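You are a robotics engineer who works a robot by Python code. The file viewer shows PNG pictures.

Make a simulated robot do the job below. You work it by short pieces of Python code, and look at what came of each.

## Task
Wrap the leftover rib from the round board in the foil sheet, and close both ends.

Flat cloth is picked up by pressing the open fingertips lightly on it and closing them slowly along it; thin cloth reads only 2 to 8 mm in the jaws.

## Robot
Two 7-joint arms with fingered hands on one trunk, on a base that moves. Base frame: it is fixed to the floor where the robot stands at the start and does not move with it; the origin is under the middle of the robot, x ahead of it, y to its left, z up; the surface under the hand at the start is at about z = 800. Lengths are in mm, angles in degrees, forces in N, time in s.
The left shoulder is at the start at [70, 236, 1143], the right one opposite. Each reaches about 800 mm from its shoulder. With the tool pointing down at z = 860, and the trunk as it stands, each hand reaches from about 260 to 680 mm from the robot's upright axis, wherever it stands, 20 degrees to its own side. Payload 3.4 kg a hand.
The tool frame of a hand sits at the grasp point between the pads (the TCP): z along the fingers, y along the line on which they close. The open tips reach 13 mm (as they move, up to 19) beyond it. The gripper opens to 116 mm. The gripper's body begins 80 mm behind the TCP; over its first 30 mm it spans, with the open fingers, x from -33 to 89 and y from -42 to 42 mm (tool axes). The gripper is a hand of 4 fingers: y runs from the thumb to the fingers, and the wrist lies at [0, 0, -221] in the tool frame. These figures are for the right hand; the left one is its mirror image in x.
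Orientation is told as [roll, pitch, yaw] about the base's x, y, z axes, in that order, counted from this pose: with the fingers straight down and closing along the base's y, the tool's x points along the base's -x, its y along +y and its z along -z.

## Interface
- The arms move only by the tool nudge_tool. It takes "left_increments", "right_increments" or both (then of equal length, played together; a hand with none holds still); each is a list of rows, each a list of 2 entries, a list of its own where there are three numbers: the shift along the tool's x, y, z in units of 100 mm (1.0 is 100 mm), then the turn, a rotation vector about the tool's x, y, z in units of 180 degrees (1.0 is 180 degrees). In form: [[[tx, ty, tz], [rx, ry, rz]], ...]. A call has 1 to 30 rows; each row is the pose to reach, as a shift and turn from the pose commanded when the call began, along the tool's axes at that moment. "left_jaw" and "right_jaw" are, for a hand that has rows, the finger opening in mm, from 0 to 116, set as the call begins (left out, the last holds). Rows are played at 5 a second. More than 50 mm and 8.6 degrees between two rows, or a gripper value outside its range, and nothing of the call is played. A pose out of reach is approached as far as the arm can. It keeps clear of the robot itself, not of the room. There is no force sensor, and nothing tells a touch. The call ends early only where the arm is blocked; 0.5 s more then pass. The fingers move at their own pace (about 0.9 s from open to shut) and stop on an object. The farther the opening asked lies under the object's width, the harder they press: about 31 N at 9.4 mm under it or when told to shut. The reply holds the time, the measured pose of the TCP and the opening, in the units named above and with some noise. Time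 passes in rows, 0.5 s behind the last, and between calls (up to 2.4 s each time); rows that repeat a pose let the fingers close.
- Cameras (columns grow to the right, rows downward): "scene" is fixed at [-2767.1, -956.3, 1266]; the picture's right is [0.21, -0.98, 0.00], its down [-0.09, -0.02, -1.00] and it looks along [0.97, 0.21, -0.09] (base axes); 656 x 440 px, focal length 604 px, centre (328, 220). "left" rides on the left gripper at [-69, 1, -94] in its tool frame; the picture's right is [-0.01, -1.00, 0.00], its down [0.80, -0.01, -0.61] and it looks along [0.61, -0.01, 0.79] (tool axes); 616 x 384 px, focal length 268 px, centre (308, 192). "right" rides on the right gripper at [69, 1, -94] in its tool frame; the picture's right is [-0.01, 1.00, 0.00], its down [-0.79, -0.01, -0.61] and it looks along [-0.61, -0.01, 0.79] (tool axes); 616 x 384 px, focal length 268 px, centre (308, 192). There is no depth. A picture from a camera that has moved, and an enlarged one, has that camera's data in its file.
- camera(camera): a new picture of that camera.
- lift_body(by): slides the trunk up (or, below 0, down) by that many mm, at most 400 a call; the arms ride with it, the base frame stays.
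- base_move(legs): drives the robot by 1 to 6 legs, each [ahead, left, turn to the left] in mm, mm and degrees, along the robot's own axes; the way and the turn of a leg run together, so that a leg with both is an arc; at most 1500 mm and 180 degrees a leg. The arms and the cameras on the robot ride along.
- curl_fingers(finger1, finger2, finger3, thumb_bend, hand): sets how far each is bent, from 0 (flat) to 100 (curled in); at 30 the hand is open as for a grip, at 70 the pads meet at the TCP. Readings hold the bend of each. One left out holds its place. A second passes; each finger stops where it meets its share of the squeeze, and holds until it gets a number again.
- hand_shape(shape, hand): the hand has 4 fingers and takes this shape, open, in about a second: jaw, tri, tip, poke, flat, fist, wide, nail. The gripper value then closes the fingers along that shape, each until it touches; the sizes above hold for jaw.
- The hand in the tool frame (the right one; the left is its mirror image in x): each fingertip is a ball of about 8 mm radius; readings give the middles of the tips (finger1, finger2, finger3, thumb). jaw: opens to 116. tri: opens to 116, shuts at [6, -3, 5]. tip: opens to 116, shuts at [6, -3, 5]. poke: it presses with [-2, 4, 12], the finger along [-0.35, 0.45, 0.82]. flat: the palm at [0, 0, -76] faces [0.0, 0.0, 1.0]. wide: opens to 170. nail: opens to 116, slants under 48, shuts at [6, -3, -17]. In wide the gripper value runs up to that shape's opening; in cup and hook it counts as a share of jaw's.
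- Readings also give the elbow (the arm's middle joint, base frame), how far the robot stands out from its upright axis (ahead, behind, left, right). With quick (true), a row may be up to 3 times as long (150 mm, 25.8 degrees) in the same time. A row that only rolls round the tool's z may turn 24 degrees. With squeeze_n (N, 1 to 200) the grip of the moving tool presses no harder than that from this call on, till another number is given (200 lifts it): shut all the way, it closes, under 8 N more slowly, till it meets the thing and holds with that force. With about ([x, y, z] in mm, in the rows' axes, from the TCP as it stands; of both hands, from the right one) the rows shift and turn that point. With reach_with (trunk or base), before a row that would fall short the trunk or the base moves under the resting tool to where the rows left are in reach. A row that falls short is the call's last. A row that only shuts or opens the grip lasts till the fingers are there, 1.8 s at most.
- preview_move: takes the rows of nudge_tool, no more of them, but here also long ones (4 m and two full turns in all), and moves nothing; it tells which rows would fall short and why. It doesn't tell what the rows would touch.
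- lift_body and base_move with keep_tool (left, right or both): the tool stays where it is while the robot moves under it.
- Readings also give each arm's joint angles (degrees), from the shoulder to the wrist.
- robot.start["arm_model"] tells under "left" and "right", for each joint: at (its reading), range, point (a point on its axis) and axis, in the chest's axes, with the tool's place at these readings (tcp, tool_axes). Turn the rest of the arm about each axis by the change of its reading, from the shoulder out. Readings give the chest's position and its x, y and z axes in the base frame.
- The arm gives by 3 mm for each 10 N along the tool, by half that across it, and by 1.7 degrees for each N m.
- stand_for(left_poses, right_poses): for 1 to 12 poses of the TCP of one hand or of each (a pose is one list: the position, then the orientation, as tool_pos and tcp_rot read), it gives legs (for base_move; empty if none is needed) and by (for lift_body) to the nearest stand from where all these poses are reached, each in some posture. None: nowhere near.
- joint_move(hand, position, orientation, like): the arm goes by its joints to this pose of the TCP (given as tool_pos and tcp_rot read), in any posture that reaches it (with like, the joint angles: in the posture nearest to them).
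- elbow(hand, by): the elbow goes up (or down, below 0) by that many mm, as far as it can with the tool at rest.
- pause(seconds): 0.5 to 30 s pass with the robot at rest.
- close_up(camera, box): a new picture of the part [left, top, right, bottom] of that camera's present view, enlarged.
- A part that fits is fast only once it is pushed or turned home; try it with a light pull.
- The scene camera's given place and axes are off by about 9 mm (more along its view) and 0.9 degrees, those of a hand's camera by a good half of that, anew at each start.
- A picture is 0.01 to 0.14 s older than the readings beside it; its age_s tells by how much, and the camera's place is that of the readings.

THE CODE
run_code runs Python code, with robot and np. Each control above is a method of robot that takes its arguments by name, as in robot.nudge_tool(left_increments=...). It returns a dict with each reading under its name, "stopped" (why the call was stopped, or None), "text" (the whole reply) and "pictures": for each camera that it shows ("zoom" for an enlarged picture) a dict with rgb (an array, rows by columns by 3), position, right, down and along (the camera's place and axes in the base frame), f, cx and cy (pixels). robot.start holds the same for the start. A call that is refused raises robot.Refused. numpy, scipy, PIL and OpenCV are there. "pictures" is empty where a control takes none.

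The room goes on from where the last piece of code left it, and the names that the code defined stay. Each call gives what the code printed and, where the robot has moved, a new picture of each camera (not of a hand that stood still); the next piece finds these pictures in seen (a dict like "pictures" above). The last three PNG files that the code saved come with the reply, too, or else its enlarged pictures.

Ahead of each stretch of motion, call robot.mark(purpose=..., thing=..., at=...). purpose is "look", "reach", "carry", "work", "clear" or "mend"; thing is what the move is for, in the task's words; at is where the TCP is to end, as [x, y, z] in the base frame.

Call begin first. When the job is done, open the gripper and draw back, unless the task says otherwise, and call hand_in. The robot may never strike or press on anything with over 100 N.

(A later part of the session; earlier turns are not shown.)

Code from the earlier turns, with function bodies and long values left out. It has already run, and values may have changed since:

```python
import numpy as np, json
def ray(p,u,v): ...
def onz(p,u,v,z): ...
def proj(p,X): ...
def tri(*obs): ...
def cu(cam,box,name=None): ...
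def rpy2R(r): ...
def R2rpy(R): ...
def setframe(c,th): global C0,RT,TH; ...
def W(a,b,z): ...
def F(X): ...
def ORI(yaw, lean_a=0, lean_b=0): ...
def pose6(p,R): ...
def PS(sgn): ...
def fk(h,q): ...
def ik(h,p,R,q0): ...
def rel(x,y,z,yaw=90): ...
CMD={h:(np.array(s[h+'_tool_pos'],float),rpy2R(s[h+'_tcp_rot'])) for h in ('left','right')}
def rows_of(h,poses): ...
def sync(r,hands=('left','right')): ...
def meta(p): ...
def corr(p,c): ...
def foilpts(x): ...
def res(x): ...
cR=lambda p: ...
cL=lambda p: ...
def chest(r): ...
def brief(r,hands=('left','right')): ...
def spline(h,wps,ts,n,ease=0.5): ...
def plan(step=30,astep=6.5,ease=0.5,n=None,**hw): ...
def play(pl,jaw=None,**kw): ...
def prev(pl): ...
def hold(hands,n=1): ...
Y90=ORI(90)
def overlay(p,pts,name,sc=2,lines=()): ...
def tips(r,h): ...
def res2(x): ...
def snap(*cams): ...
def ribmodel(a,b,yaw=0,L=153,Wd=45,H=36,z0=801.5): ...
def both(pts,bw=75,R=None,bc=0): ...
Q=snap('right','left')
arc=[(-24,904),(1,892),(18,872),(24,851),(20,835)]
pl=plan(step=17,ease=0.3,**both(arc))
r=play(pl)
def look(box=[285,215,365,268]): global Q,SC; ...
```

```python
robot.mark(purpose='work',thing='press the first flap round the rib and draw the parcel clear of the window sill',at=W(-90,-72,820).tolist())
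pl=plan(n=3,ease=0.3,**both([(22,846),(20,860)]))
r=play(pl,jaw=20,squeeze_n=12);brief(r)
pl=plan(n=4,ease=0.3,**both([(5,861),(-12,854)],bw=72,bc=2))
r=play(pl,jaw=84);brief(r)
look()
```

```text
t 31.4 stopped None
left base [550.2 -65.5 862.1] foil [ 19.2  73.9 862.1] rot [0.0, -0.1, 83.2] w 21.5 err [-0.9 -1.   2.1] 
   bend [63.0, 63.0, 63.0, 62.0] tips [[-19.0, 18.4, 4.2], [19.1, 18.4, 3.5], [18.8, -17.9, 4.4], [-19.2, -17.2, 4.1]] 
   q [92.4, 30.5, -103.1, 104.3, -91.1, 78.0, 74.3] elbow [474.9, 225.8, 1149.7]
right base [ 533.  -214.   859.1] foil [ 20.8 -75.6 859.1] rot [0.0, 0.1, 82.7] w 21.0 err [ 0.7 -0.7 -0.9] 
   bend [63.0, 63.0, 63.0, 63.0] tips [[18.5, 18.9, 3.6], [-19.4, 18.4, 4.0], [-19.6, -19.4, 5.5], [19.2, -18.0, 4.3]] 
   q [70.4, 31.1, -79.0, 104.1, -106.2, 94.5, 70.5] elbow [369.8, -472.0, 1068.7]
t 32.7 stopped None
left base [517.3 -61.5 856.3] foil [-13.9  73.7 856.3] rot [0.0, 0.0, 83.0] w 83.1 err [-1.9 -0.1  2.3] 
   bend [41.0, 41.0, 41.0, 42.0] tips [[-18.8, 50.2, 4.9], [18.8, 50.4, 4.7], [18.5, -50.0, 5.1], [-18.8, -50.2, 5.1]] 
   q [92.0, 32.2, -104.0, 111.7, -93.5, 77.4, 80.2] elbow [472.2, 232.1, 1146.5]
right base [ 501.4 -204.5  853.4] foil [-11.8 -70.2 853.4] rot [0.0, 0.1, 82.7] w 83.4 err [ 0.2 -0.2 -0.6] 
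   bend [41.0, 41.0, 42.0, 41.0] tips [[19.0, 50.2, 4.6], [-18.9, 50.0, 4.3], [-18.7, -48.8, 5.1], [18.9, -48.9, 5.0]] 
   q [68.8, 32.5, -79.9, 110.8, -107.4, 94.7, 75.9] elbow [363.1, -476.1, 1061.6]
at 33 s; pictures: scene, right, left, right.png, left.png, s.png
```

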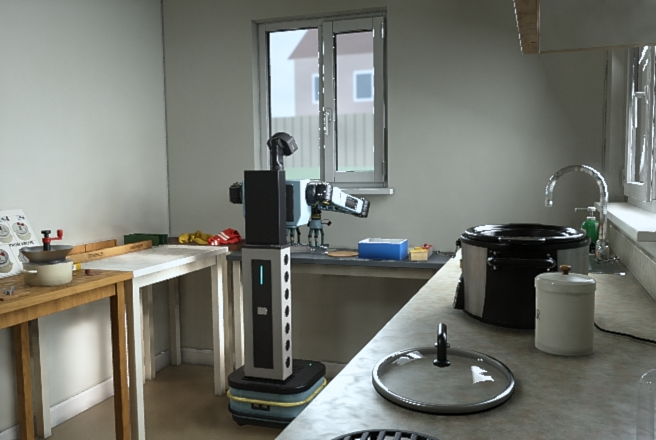

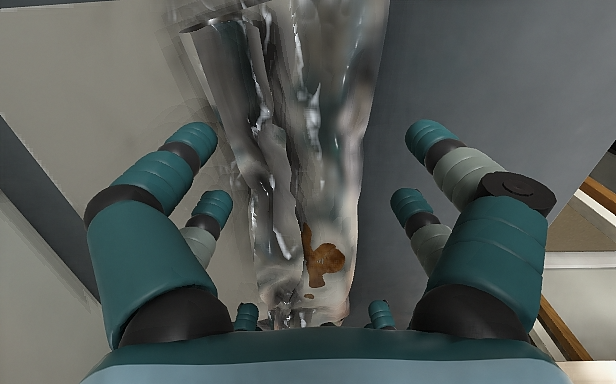

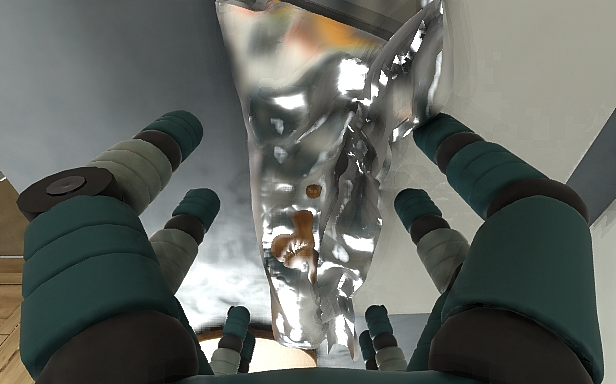

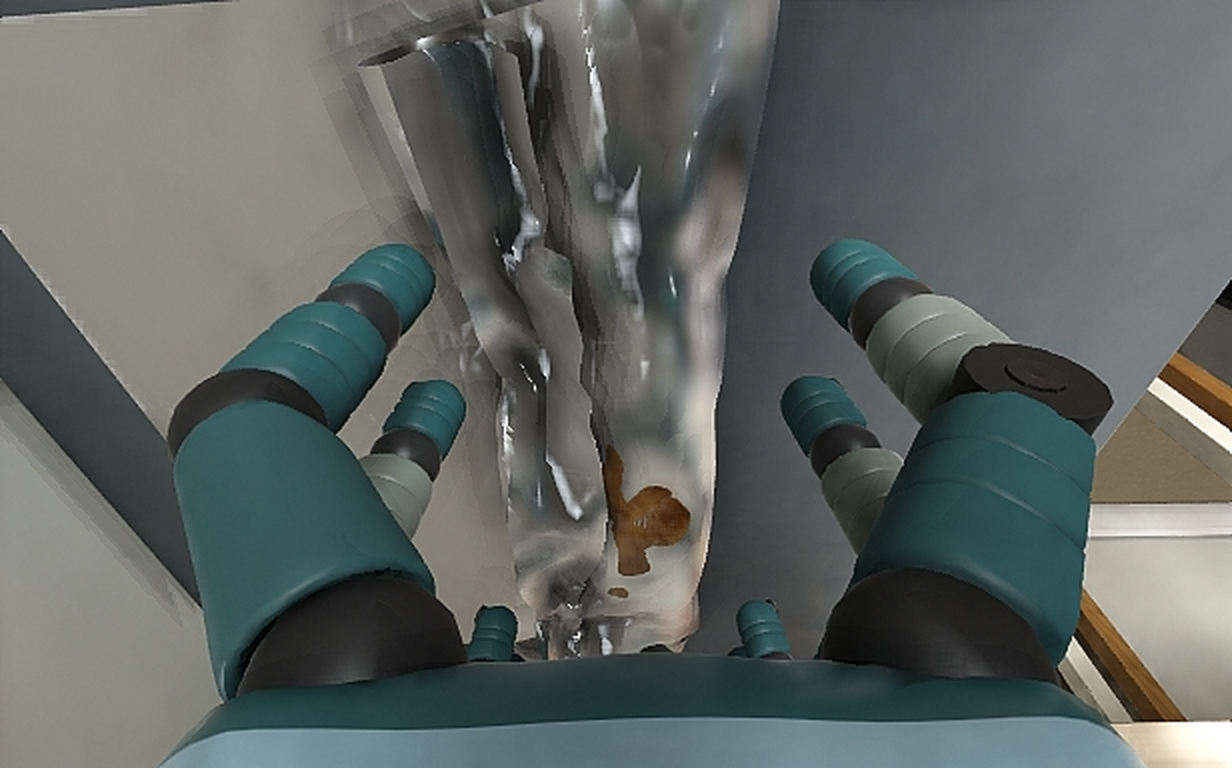

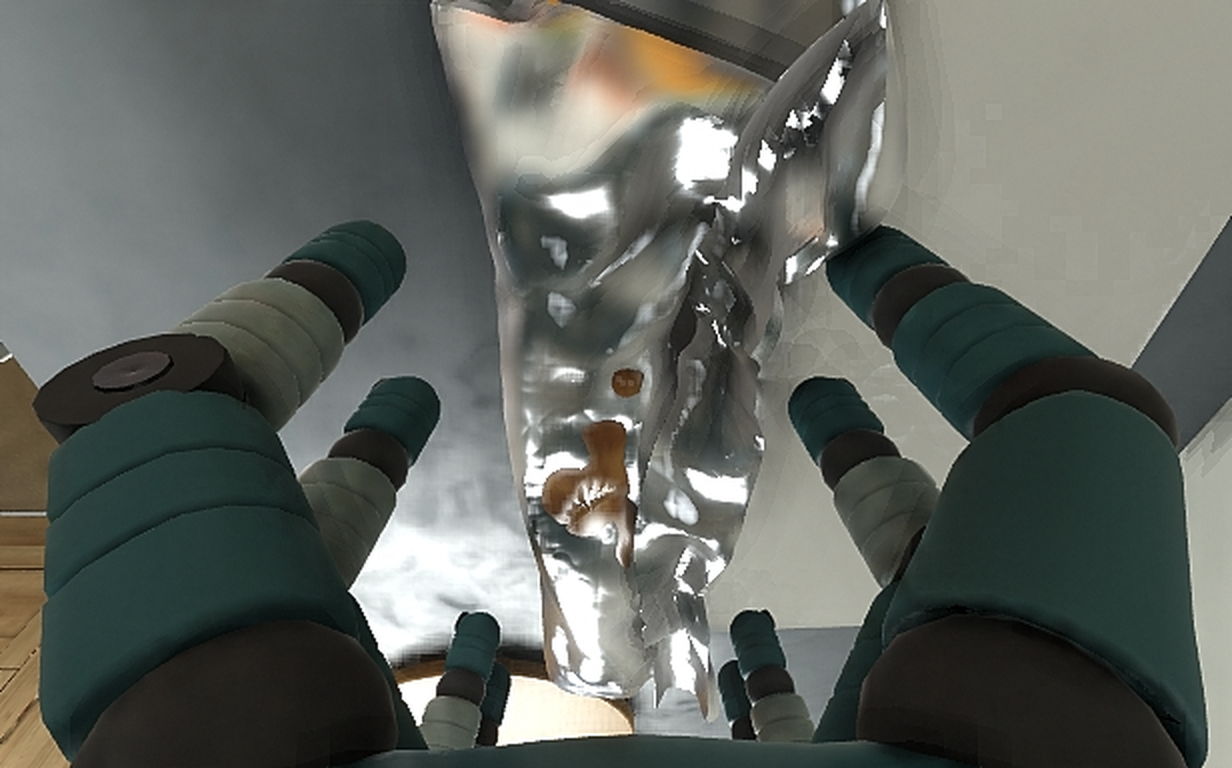

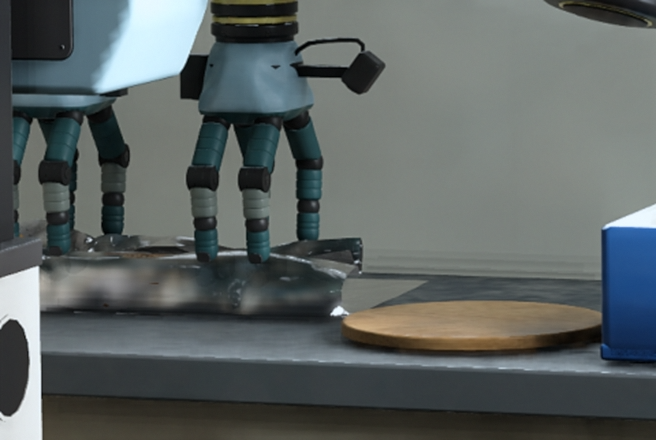

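```python
def T2(ur,vr,ul,vl):
    X,e=tri((cR(Q['right']),ur/2,vr/2),(cL(Q['left']),ul/2,vl/2));return F(X),np.round(e,1)
def ZR(u,v,z): return F(onz(cR(Q['right']),u/2,v/2,z))
def ZL(u,v,z): return F(onz(cL(Q['left']),u/2,v/2,z))
print('pole',T2(641,522,593,495),'spot',T2(618,592,627,382))
print('hem R tip',T2(360,64,708,720))
print('near side',[ZR(u,v,822) for u,v in [(780,0),(727,280),(712,520),(697,630)]],[ZL(u,v,822) for u,v in [(433,5),(495,240),(520,480),(547,680)]])
print('hem',[ZR(u,v,845) for u,v in [(360,64),(480,345),(515,560)]],[ZL(u,v,845) for u,v in [(886,10),(880,220),(765,380),(725,570)]])
print('far edge',ZR(0,230,801),ZR(160,420,801),ZL(1232,225,801),ZL(1135,365,801))
```

```text
pole (array([-19.5,   7.9, 837.3]), array([2., 2.])) spot (array([-11. ,  51.8, 837. ]), array([1.4, 1.4]))
hem R tip (array([  32.1, -131.4,  849.9]), array([2.1, 2.1]))
near side [array([ -42.4, -138.9,  822. ]), array([-39.5, -76.6, 822. ]), array([-46.7,  26.8, 822. ]), array([-48.6, 111.3, 822. ])] [array([-52. , 131.4, 822. ]), array([-45.5,  84.1, 822. ]), array([-47. ,  -2.2, 822. ]), array([ -46.3, -152.1,  822. ])]
hem [array([  36.3, -130.7,  845. ]), array([ 24.5, -71.3, 845. ]), array([ 26.2,  17.6, 845. ])] [array([ 26.3, 133.1, 845. ]), array([ 36.5,  98.9, 845. ]), array([ 20.9,  58.7, 845. ]), array([ 22.6, -20.9, 845. ])]
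far edge [170.1 -83.9 801. ] [162.1 -10.  801. ] [163.3  82.8 801. ] [165.5  33.2 801. ]
at 33 s; pictures: none, as the robot has not moved
```

```python
pl=plan(n=3,ease=0.3,**both([(-10,821)],bw=72,bc=2))
r=play(pl)
pl=plan(n=8,ease=0.3,**both([(-22,821),(-90,821)],bw=72,bc=2))
r=play(pl,jaw=52,squeeze_n=10);brief(r)
look()
```

```text
t 36.1 stopped None
left base [440.9 -52.1 821.1] foil [-90.9  73.4 821.1] rot [0.1, 0.0, 83.0] w 33.2 err [-1.  -0.4  0.1] 
   bend [60.0, 58.0, 57.0, 59.0] tips [[-19.2, 23.2, 3.8], [18.8, 25.2, 5.0], [18.5, -25.0, 5.6], [-19.2, -23.0, 4.1]] 
   q [88.3, 33.6, -108.7, 125.6, -103.0, 75.1, 94.5] elbow [468.2, 239.0, 1128.3]
right base [ 425.5 -194.1  820.6] foil [-88.4 -69.4 820.6] rot [0.1, 0.1, 82.7] w 32.9 err [ 1.7  0.4 -0.4] 
   bend [60.0, 58.0, 56.0, 59.0] tips [[18.6, 22.7, 4.0], [-18.2, 26.5, 5.2], [-19.0, -27.1, 4.2], [19.1, -21.8, 4.0]] 
   q [62.5, 35.9, -84.8, 124.9, -114.6, 93.3, 87.0] elbow [342.6, -488.1, 1035.4]
at 36 s; pictures: scene, right, left, right.png, left.png, s.png
```

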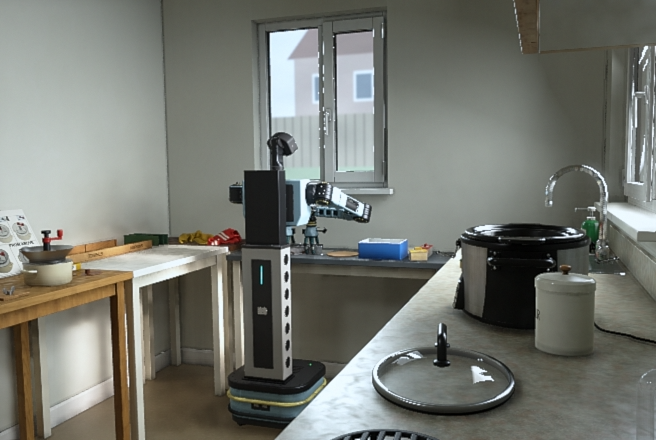

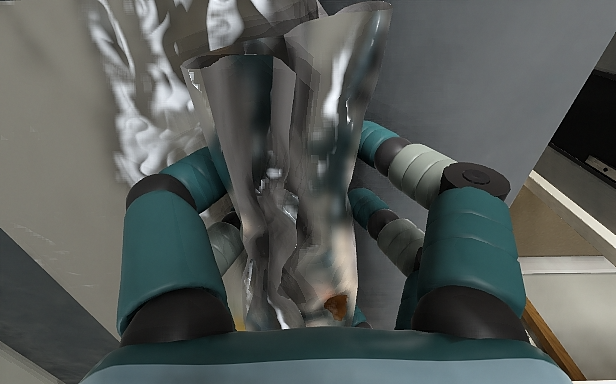

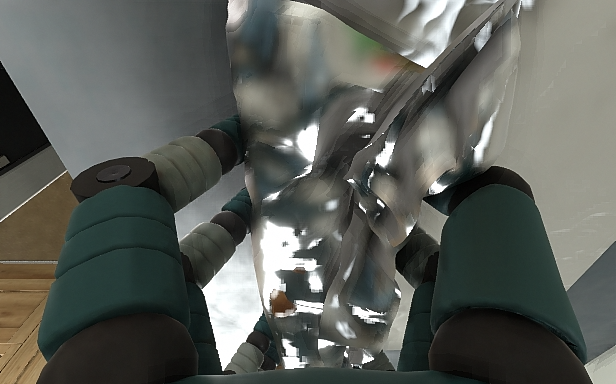

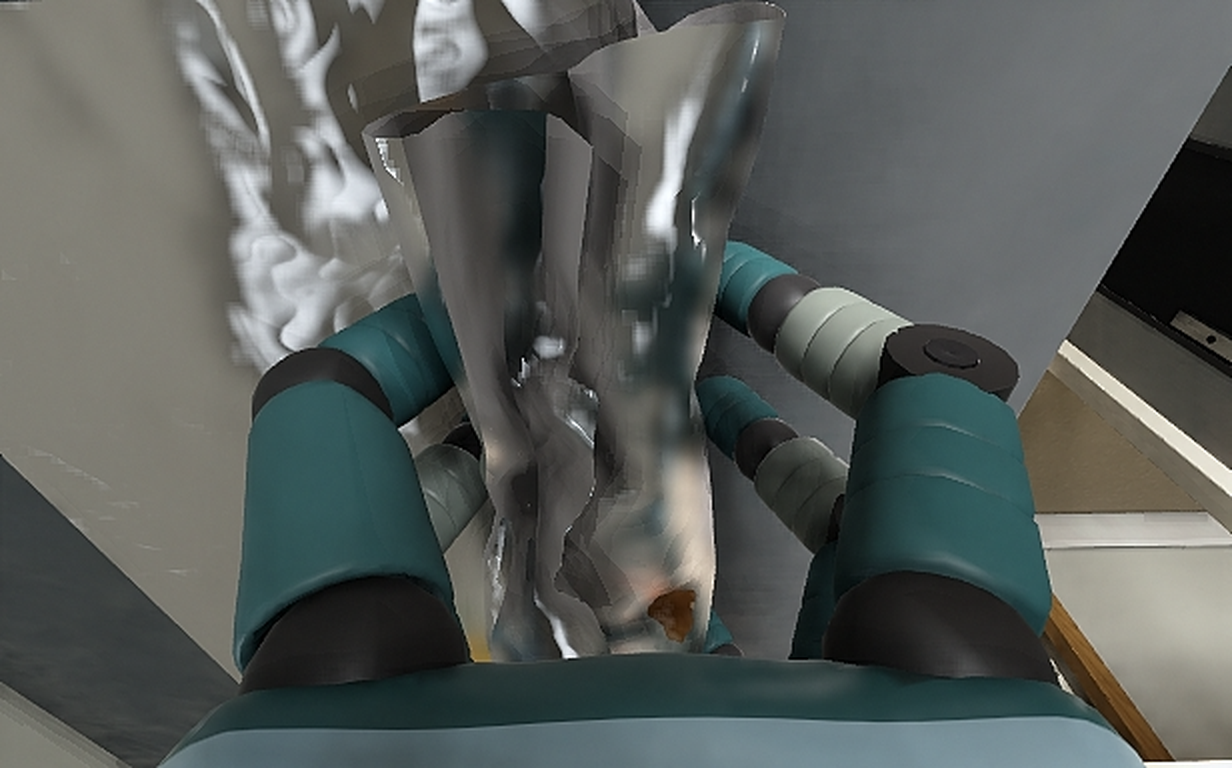

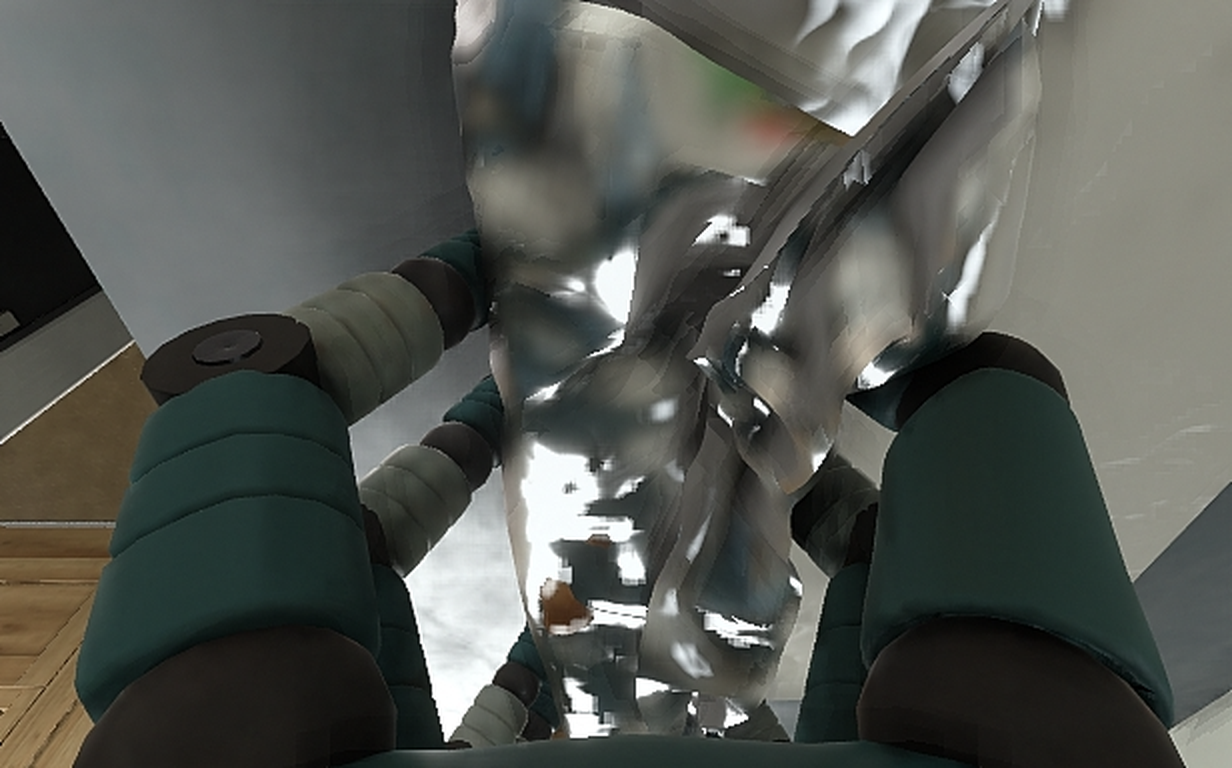

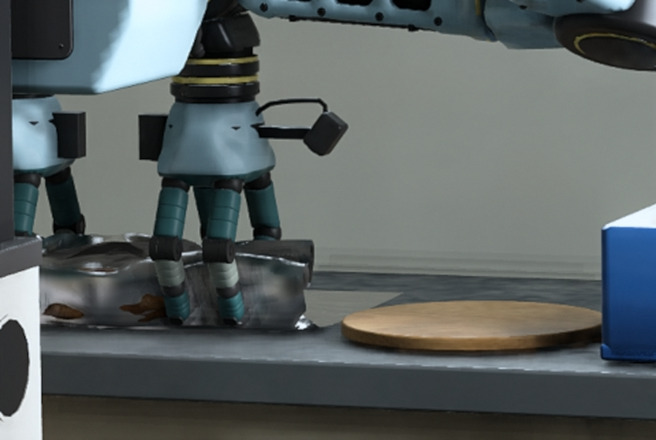

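```python
print('far edge',ZR(0,455,801),ZR(120,570,801),ZR(240,682,801),ZL(1232,480,801),ZL(1135,585,801))
print('table back',ZR(0,685,800),ZR(118,768,800))
print('spot',T2(672,615,562,605))
print('hem',[ZR(u,v,850) for u,v in [(364,133),(480,440),(490,640)]],[ZL(u,v,850) for u,v in [(1038,10),(1000,320),(800,600)]])
```

```text
far edge [102.9 -25.4 801. ] [100.9  35.6 801. ] [ 96.4 129.6 801. ] [102.5  16.6 801. ] [107.6 -41.5 801. ]
table back [212.7 130.8 800. ] [220.7 245.  800. ]
spot (array([-103.5,    8.8,  837.1]), array([1.8, 1.8]))
hem [array([ -54.8, -127.2,  850. ]), array([-60.7, -76. , 850. ]), array([-52. ,  -4.1, 850. ])] [array([-53. , 136.6, 850. ]), array([-40.6, 101.8, 850. ]), array([-52.2,  31.9, 850. ])]
at 36 s; pictures: none, as the robot has not moved
```

```python
robot.mark(purpose='reach',thing='far edge of the foil sheet',at=W(68,-70,813).tolist())
pl=plan(n=5,ease=0.2,**both([(-76,832),(-72,868),(-50,895)],bw=72,bc=2))
for h in pl: pl[h]=[CMD[h]]*2+pl[h]
r=play(pl,jaw=112)
Y92=ORI(92.3)
pl=plan(step=26,ease=0.4,left=[(W(15,78,885),ORI(91)),(W(55,82,848),Y92),(W(61,83,824),Y92)],right=[(W(20,-70,885),ORI(91)),(W(61,-68,848),Y92),(W(67,-67,824),Y92)])
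r=play(pl,jaw=50);brief(r)
look()
```

```text
t 40.6 stopped None
left base [590.8 -61.9 825.4] foil [ 59.1  82.5 825.4] rot [0.0, -0.1, 85.0] w 50.2 err [-2.  -0.2  1.4] 
   bend [53.0, 53.0, 53.0, 52.0] tips [[-19.4, 33.9, 3.9], [18.9, 31.9, 4.7], [19.5, -32.5, 4.9], [-19.4, -32.9, 4.0]] 
   q [87.5, 27.8, -103.5, 93.3, -93.3, 75.5, 68.7] elbow [476.3, 213.2, 1126.5]
right base [ 581.  -210.7  822.5] foil [ 68.  -66.3 822.5] rot [0.2, 0.3, 85.1] w 48.2 err [ 1.1  0.5 -1.5] 
   bend [53.0, 54.0, 53.0, 53.0] tips [[18.9, 31.6, 4.7], [-19.2, 32.0, 5.1], [-19.3, -33.1, 5.0], [18.7, -32.7, 4.8]] 
   q [69.6, 24.4, -81.2, 88.5, -108.7, 89.7, 60.3] elbow [383.5, -441.3, 1054.1]
at 41 s; pictures: scene, right, left, right.png, left.png, s.png
```

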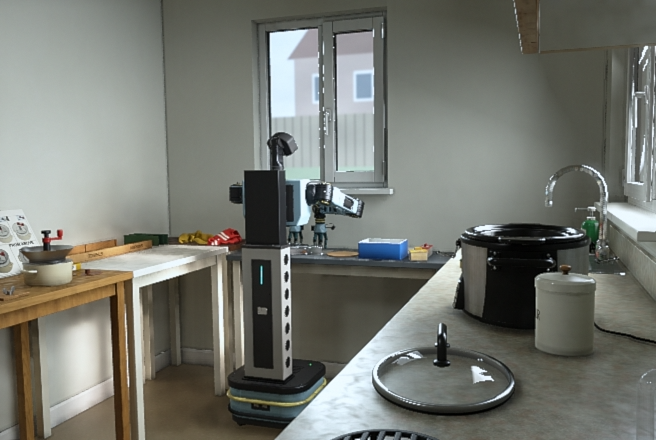

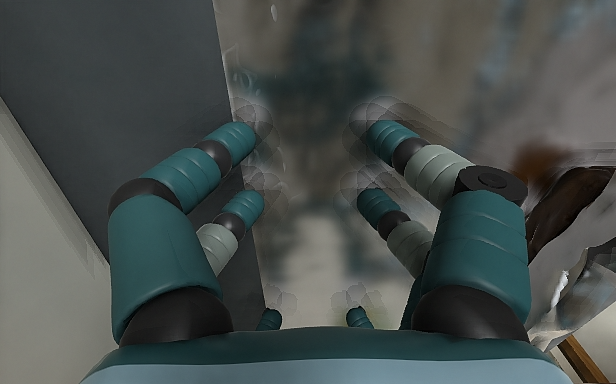

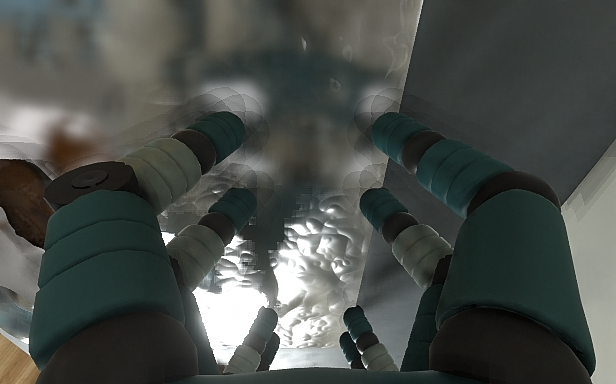

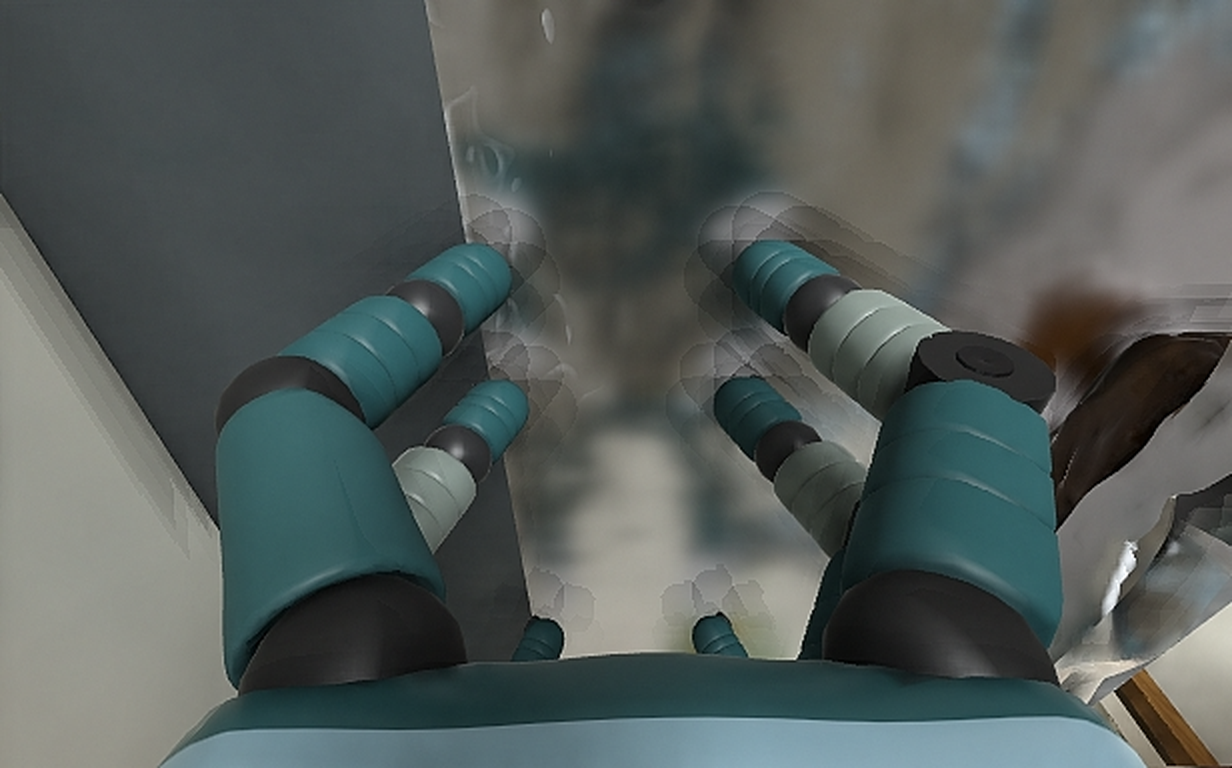

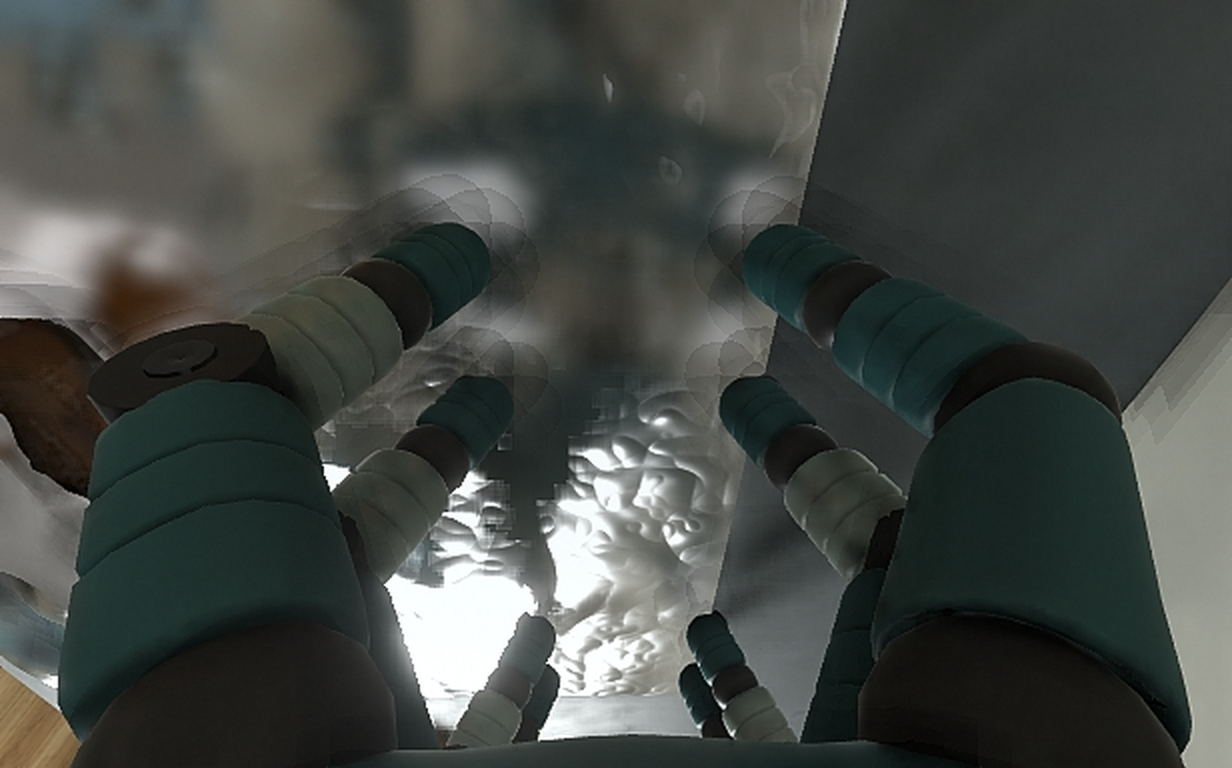

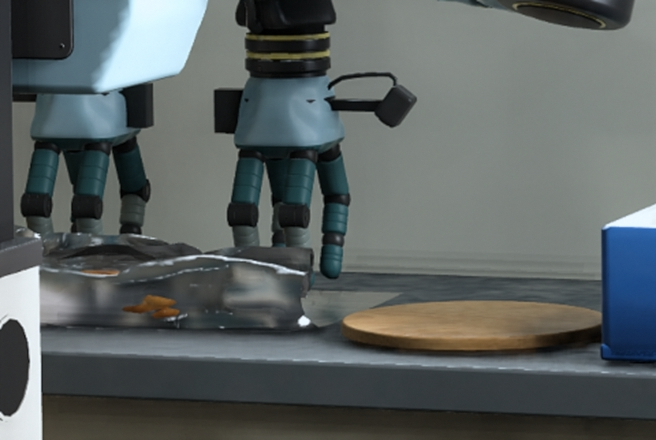

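```python
print([ZR(u,v,801) for u,v in [(426,0),(464,230),(487,360),(530,610)]])
print([ZL(u,v,801) for u,v in [(847,0),(800,220),(768,370),(716,600)]],ZL(560,696,801),ZL(680,694,801))
print(np.array([F(t) for t in np.r_[tips(r,'left'),tips(r,'right')]]))
overlay(cR(Q['right']),[],'a.png',lines=ribmodel(-90,2,Wd=47,H=38));overlay(cL(Q['left']),[],'b.png',lines=ribmodel(-90,2,Wd=47,H=38))
```

```text
[array([ 106.1, -133.4,  801. ]), array([104.9, -90. , 801. ]), array([103.5, -53.3, 801. ]), array([ 99.1,  74. , 801. ])]
[array([ 95.5, 145.2, 801. ]), array([ 97.8, 104.6, 801. ]), array([100.1,  62.6, 801. ]), array([105.2, -52.5, 801. ])] [  41.4 -141.7  801. ] [ 101.5 -138.6  801. ]
[[ 24.4 100.6 821.5]
 [ 27.9  62.4 820.7]
 [ 92.3  64.3 820.5]
 [ 91.2 103.2 821.4]
 [ 37.2 -86.5 818. ]
 [ 35.2 -48.5 817.4]
 [100.3 -45.7 817.3]
 [101.4 -83.7 817.7]]
at 41 s; pictures: a.png, b.png
```

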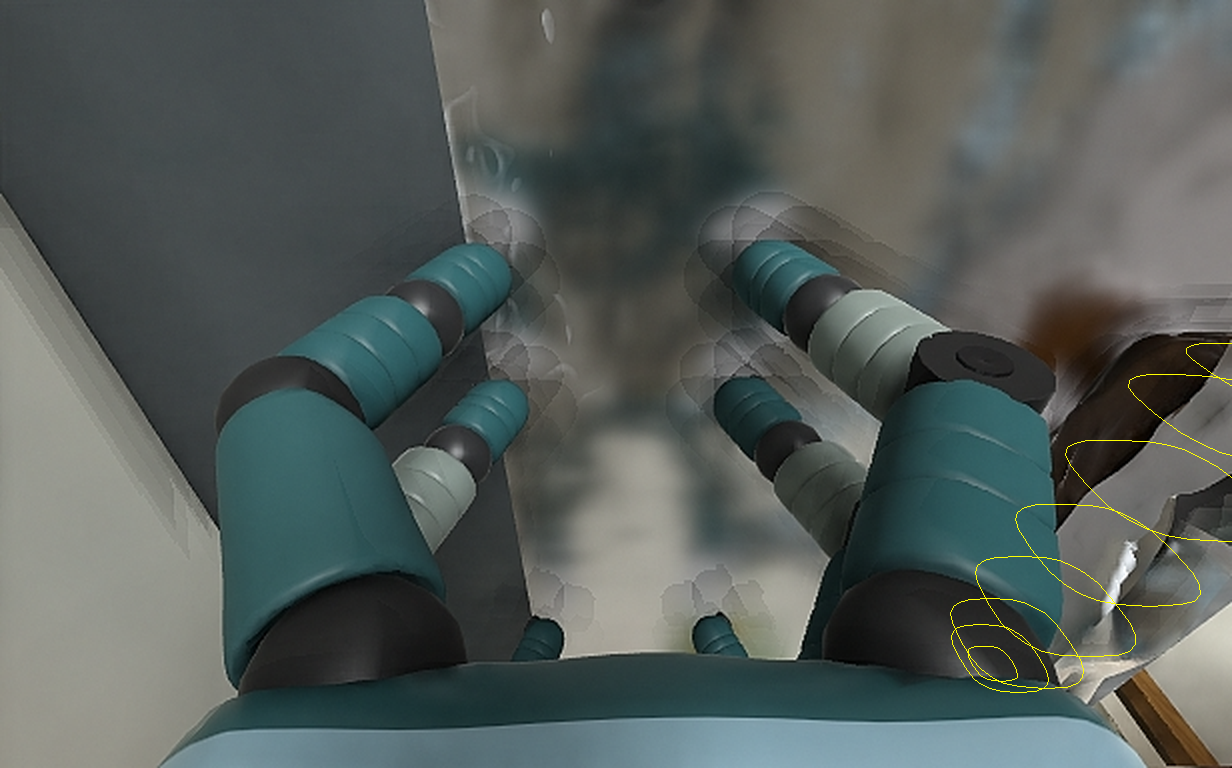

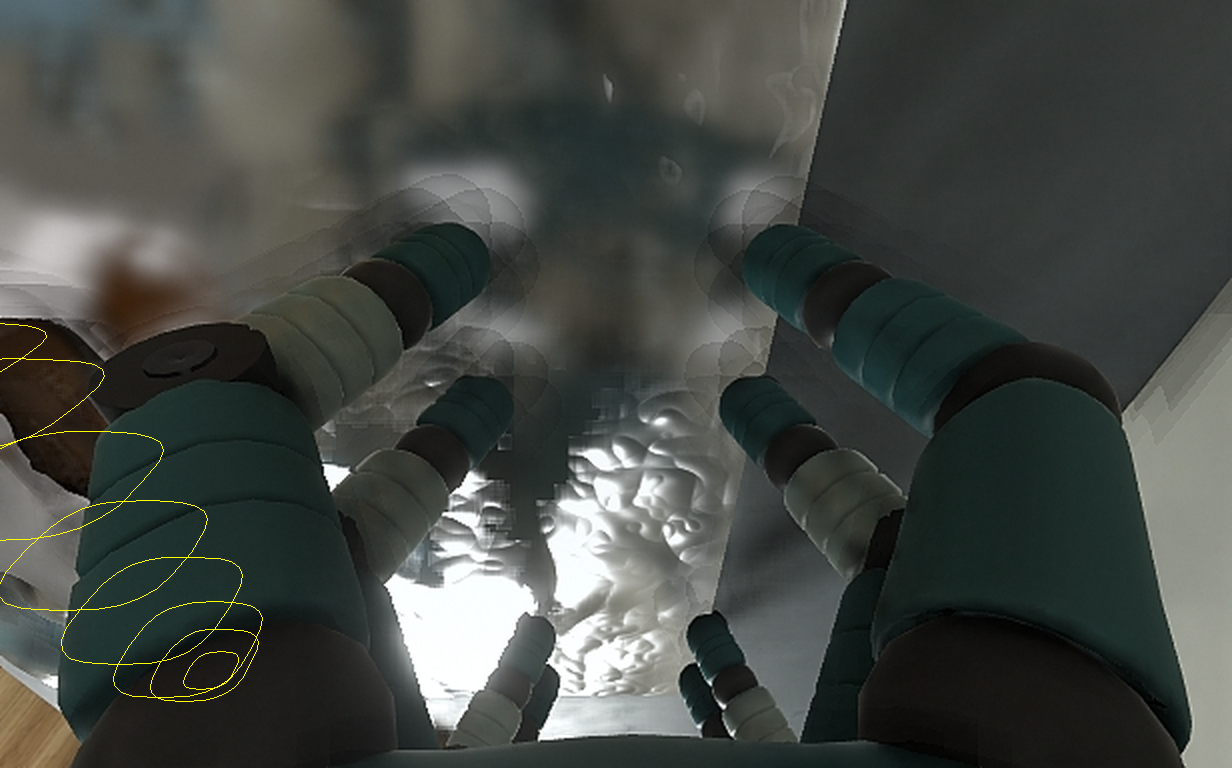

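```python
r=play(plan(n=3,left=[(W(62,83,810.5),Y92)],right=[(W(66,-67,812.5),Y92)]));brief(r)
```

```text
t 41.7 stopped None
left base [592.2 -61.8 812.9] foil [ 60.4  82.8 812.9] rot [-0.3, 0.1, 85.1] w 50.8 err [-1.6  0.   2.4] 
   bend [53.0, 53.0, 53.0, 52.0] tips [[-19.4, 33.9, 3.9], [19.2, 32.7, 3.3], [19.5, -32.5, 4.9], [-19.4, -32.9, 4.0]] 
   q [86.1, 27.0, -104.1, 91.6, -94.3, 74.2, 68.2] elbow [478.8, 207.0, 1117.5]
right base [ 578.8 -212.3  814.2] foil [ 66.  -68.2 814.2] rot [-0.2, 0.4, 85.0] w 49.8 err [-0.1 -1.2  1.7] 
   bend [53.0, 53.0, 53.0, 53.0] tips [[18.9, 31.6, 4.7], [-19.7, 33.4, 5.0], [-19.3, -33.1, 5.0], [18.7, -32.7, 4.8]] 
   q [68.8, 24.5, -81.8, 88.2, -109.5, 88.6, 60.1] elbow [380.9, -441.4, 1054.1]
at 42 s; pictures: scene, right, left
```

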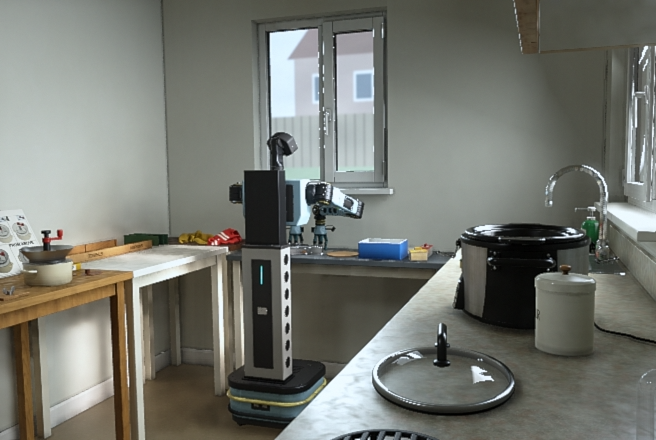

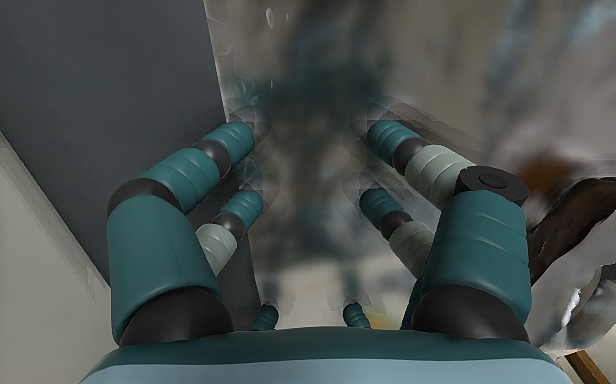

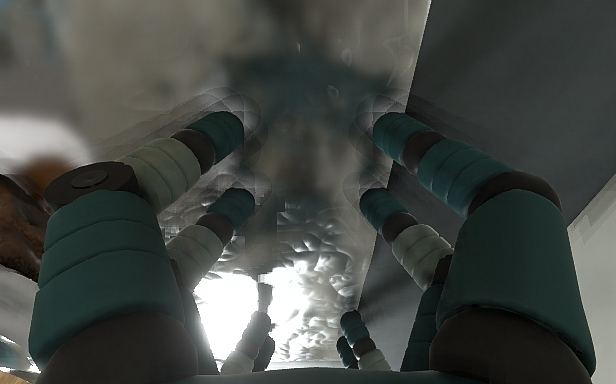

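```python
r=play({'left':[(W(62,83,810.5),Y92)]*8,'right':[(W(66,-67,813),Y92)]*8},jaw=0,squeeze_n=7)
brief(r);look()
```

```text
t 44.1 stopped None
left base [592.7 -62.1 813.4] foil [ 61.   82.6 813.4] rot [-0.4, 0.1, 85.1] w 0.3 err [-1.1 -0.3  2.9] 
   bend [64.0, 65.0, 71.0, 70.0] tips [[-19.2, 16.9, 4.5], [19.1, 15.4, 4.7], [18.6, -7.2, 5.4], [-20.0, -3.5, 4.7]] 
   q [86.1, 27.0, -104.1, 91.4, -94.3, 74.2, 68.0] elbow [478.8, 207.0, 1117.5]
right base [ 578.  -212.2  817.3] foil [ 65.2 -68.2 817.3] rot [0.0, 0.1, 85.1] w 0.0 err [-0.9 -1.1  4.3] 
   bend [68.0, 69.0, 69.0, 70.0] tips [[18.5, 10.0, 6.2], [-19.2, 8.8, 6.5], [-19.5, -8.1, 7.3], [18.4, -5.7, 5.7]] 
   q [68.9, 24.5, -81.6, 88.1, -109.2, 88.8, 60.0] elbow [380.2, -444.5, 1057.3]
at 44 s; pictures: scene, right, left, right.png, left.png, s.png
```

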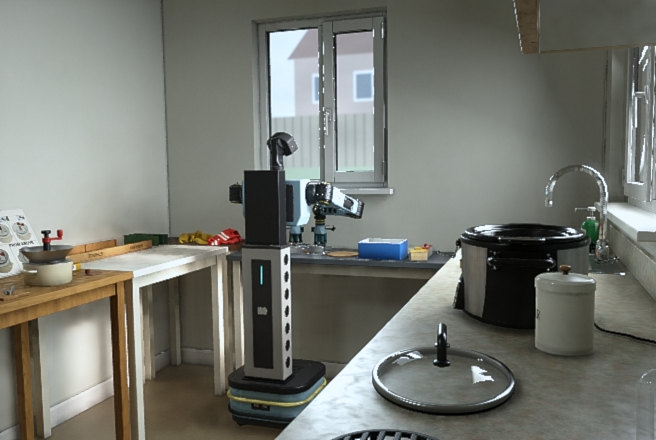

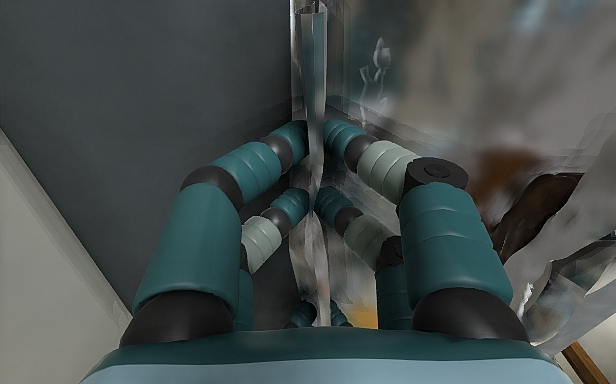

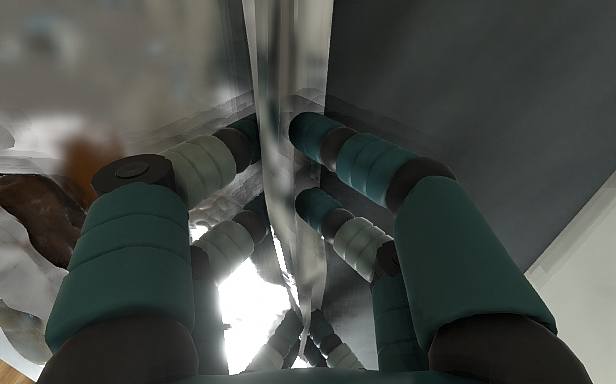

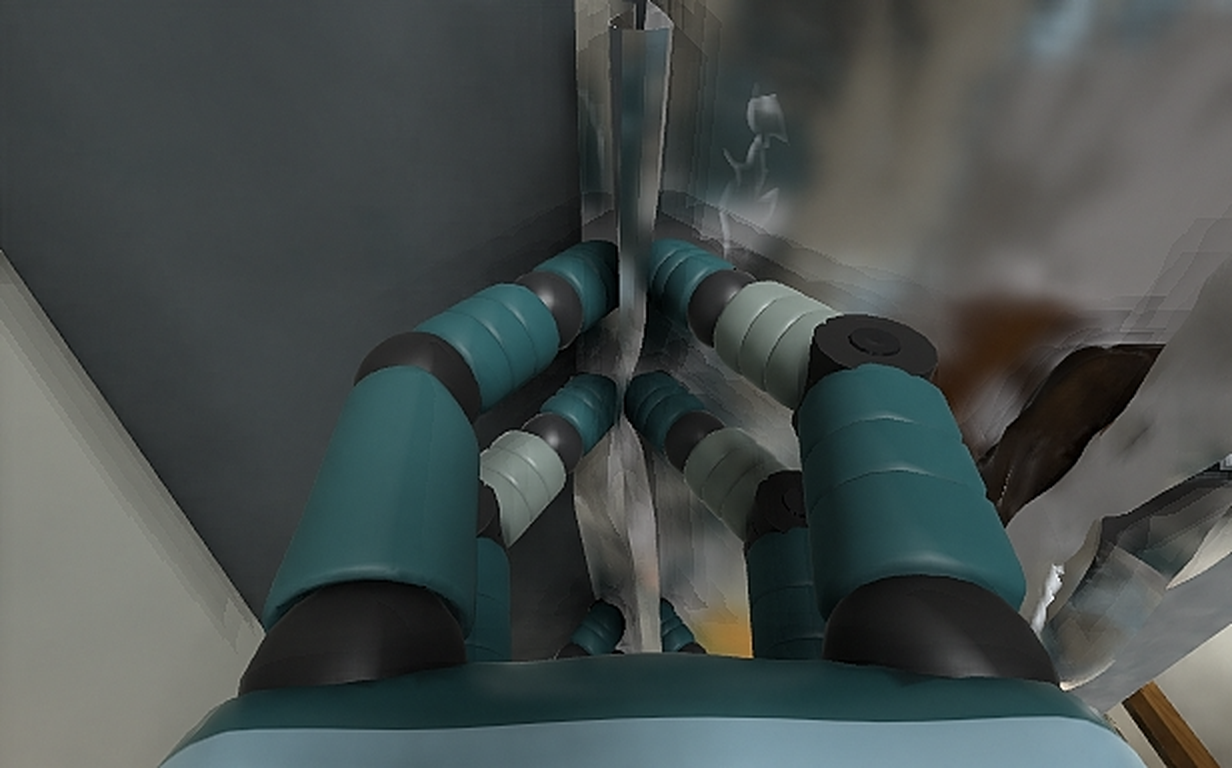

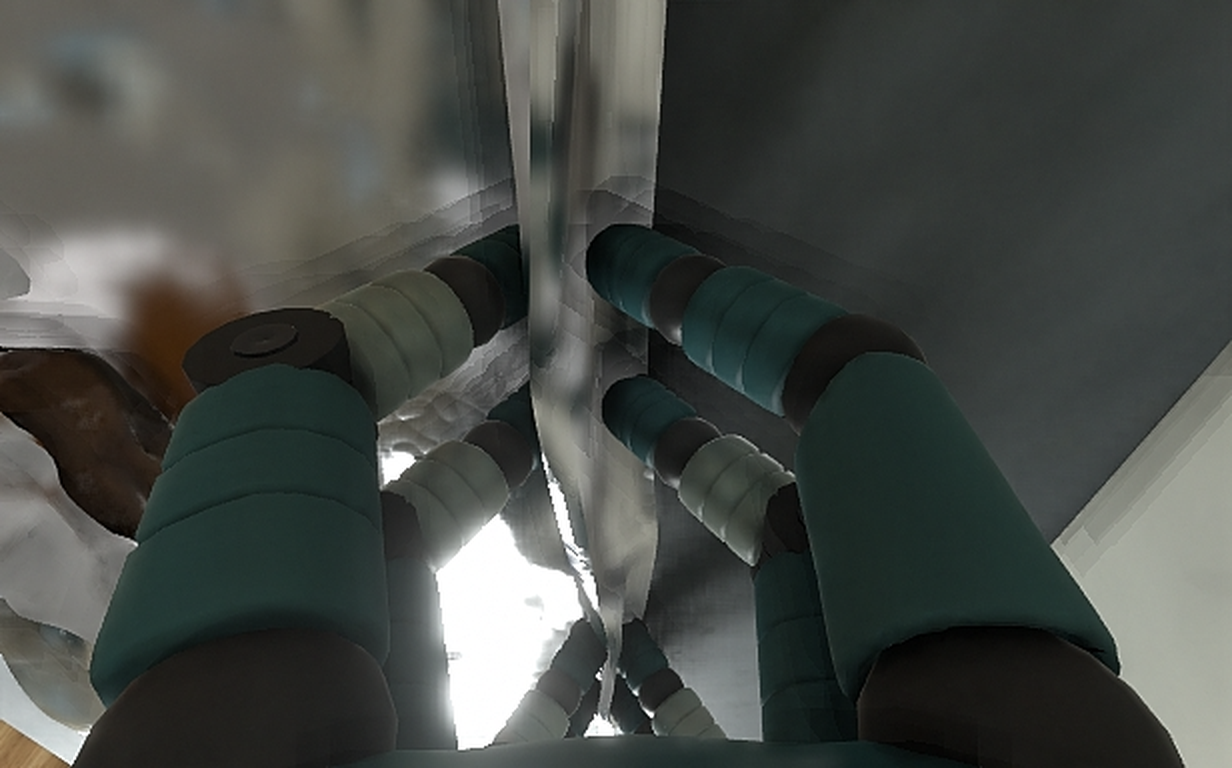

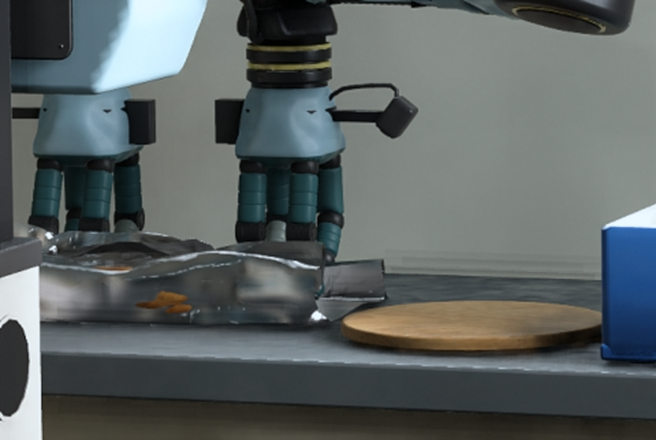

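```python
overlay(cR(Q['right']),[],'a.png',lines=ribmodel(-66,3,yaw=1.5,Wd=47,H=38));overlay(cL(Q['left']),[],'b.png',lines=ribmodel(-66,3,yaw=1.5,Wd=47,H=38))
```

```text
at 44 s; pictures: a.png, b.png
```

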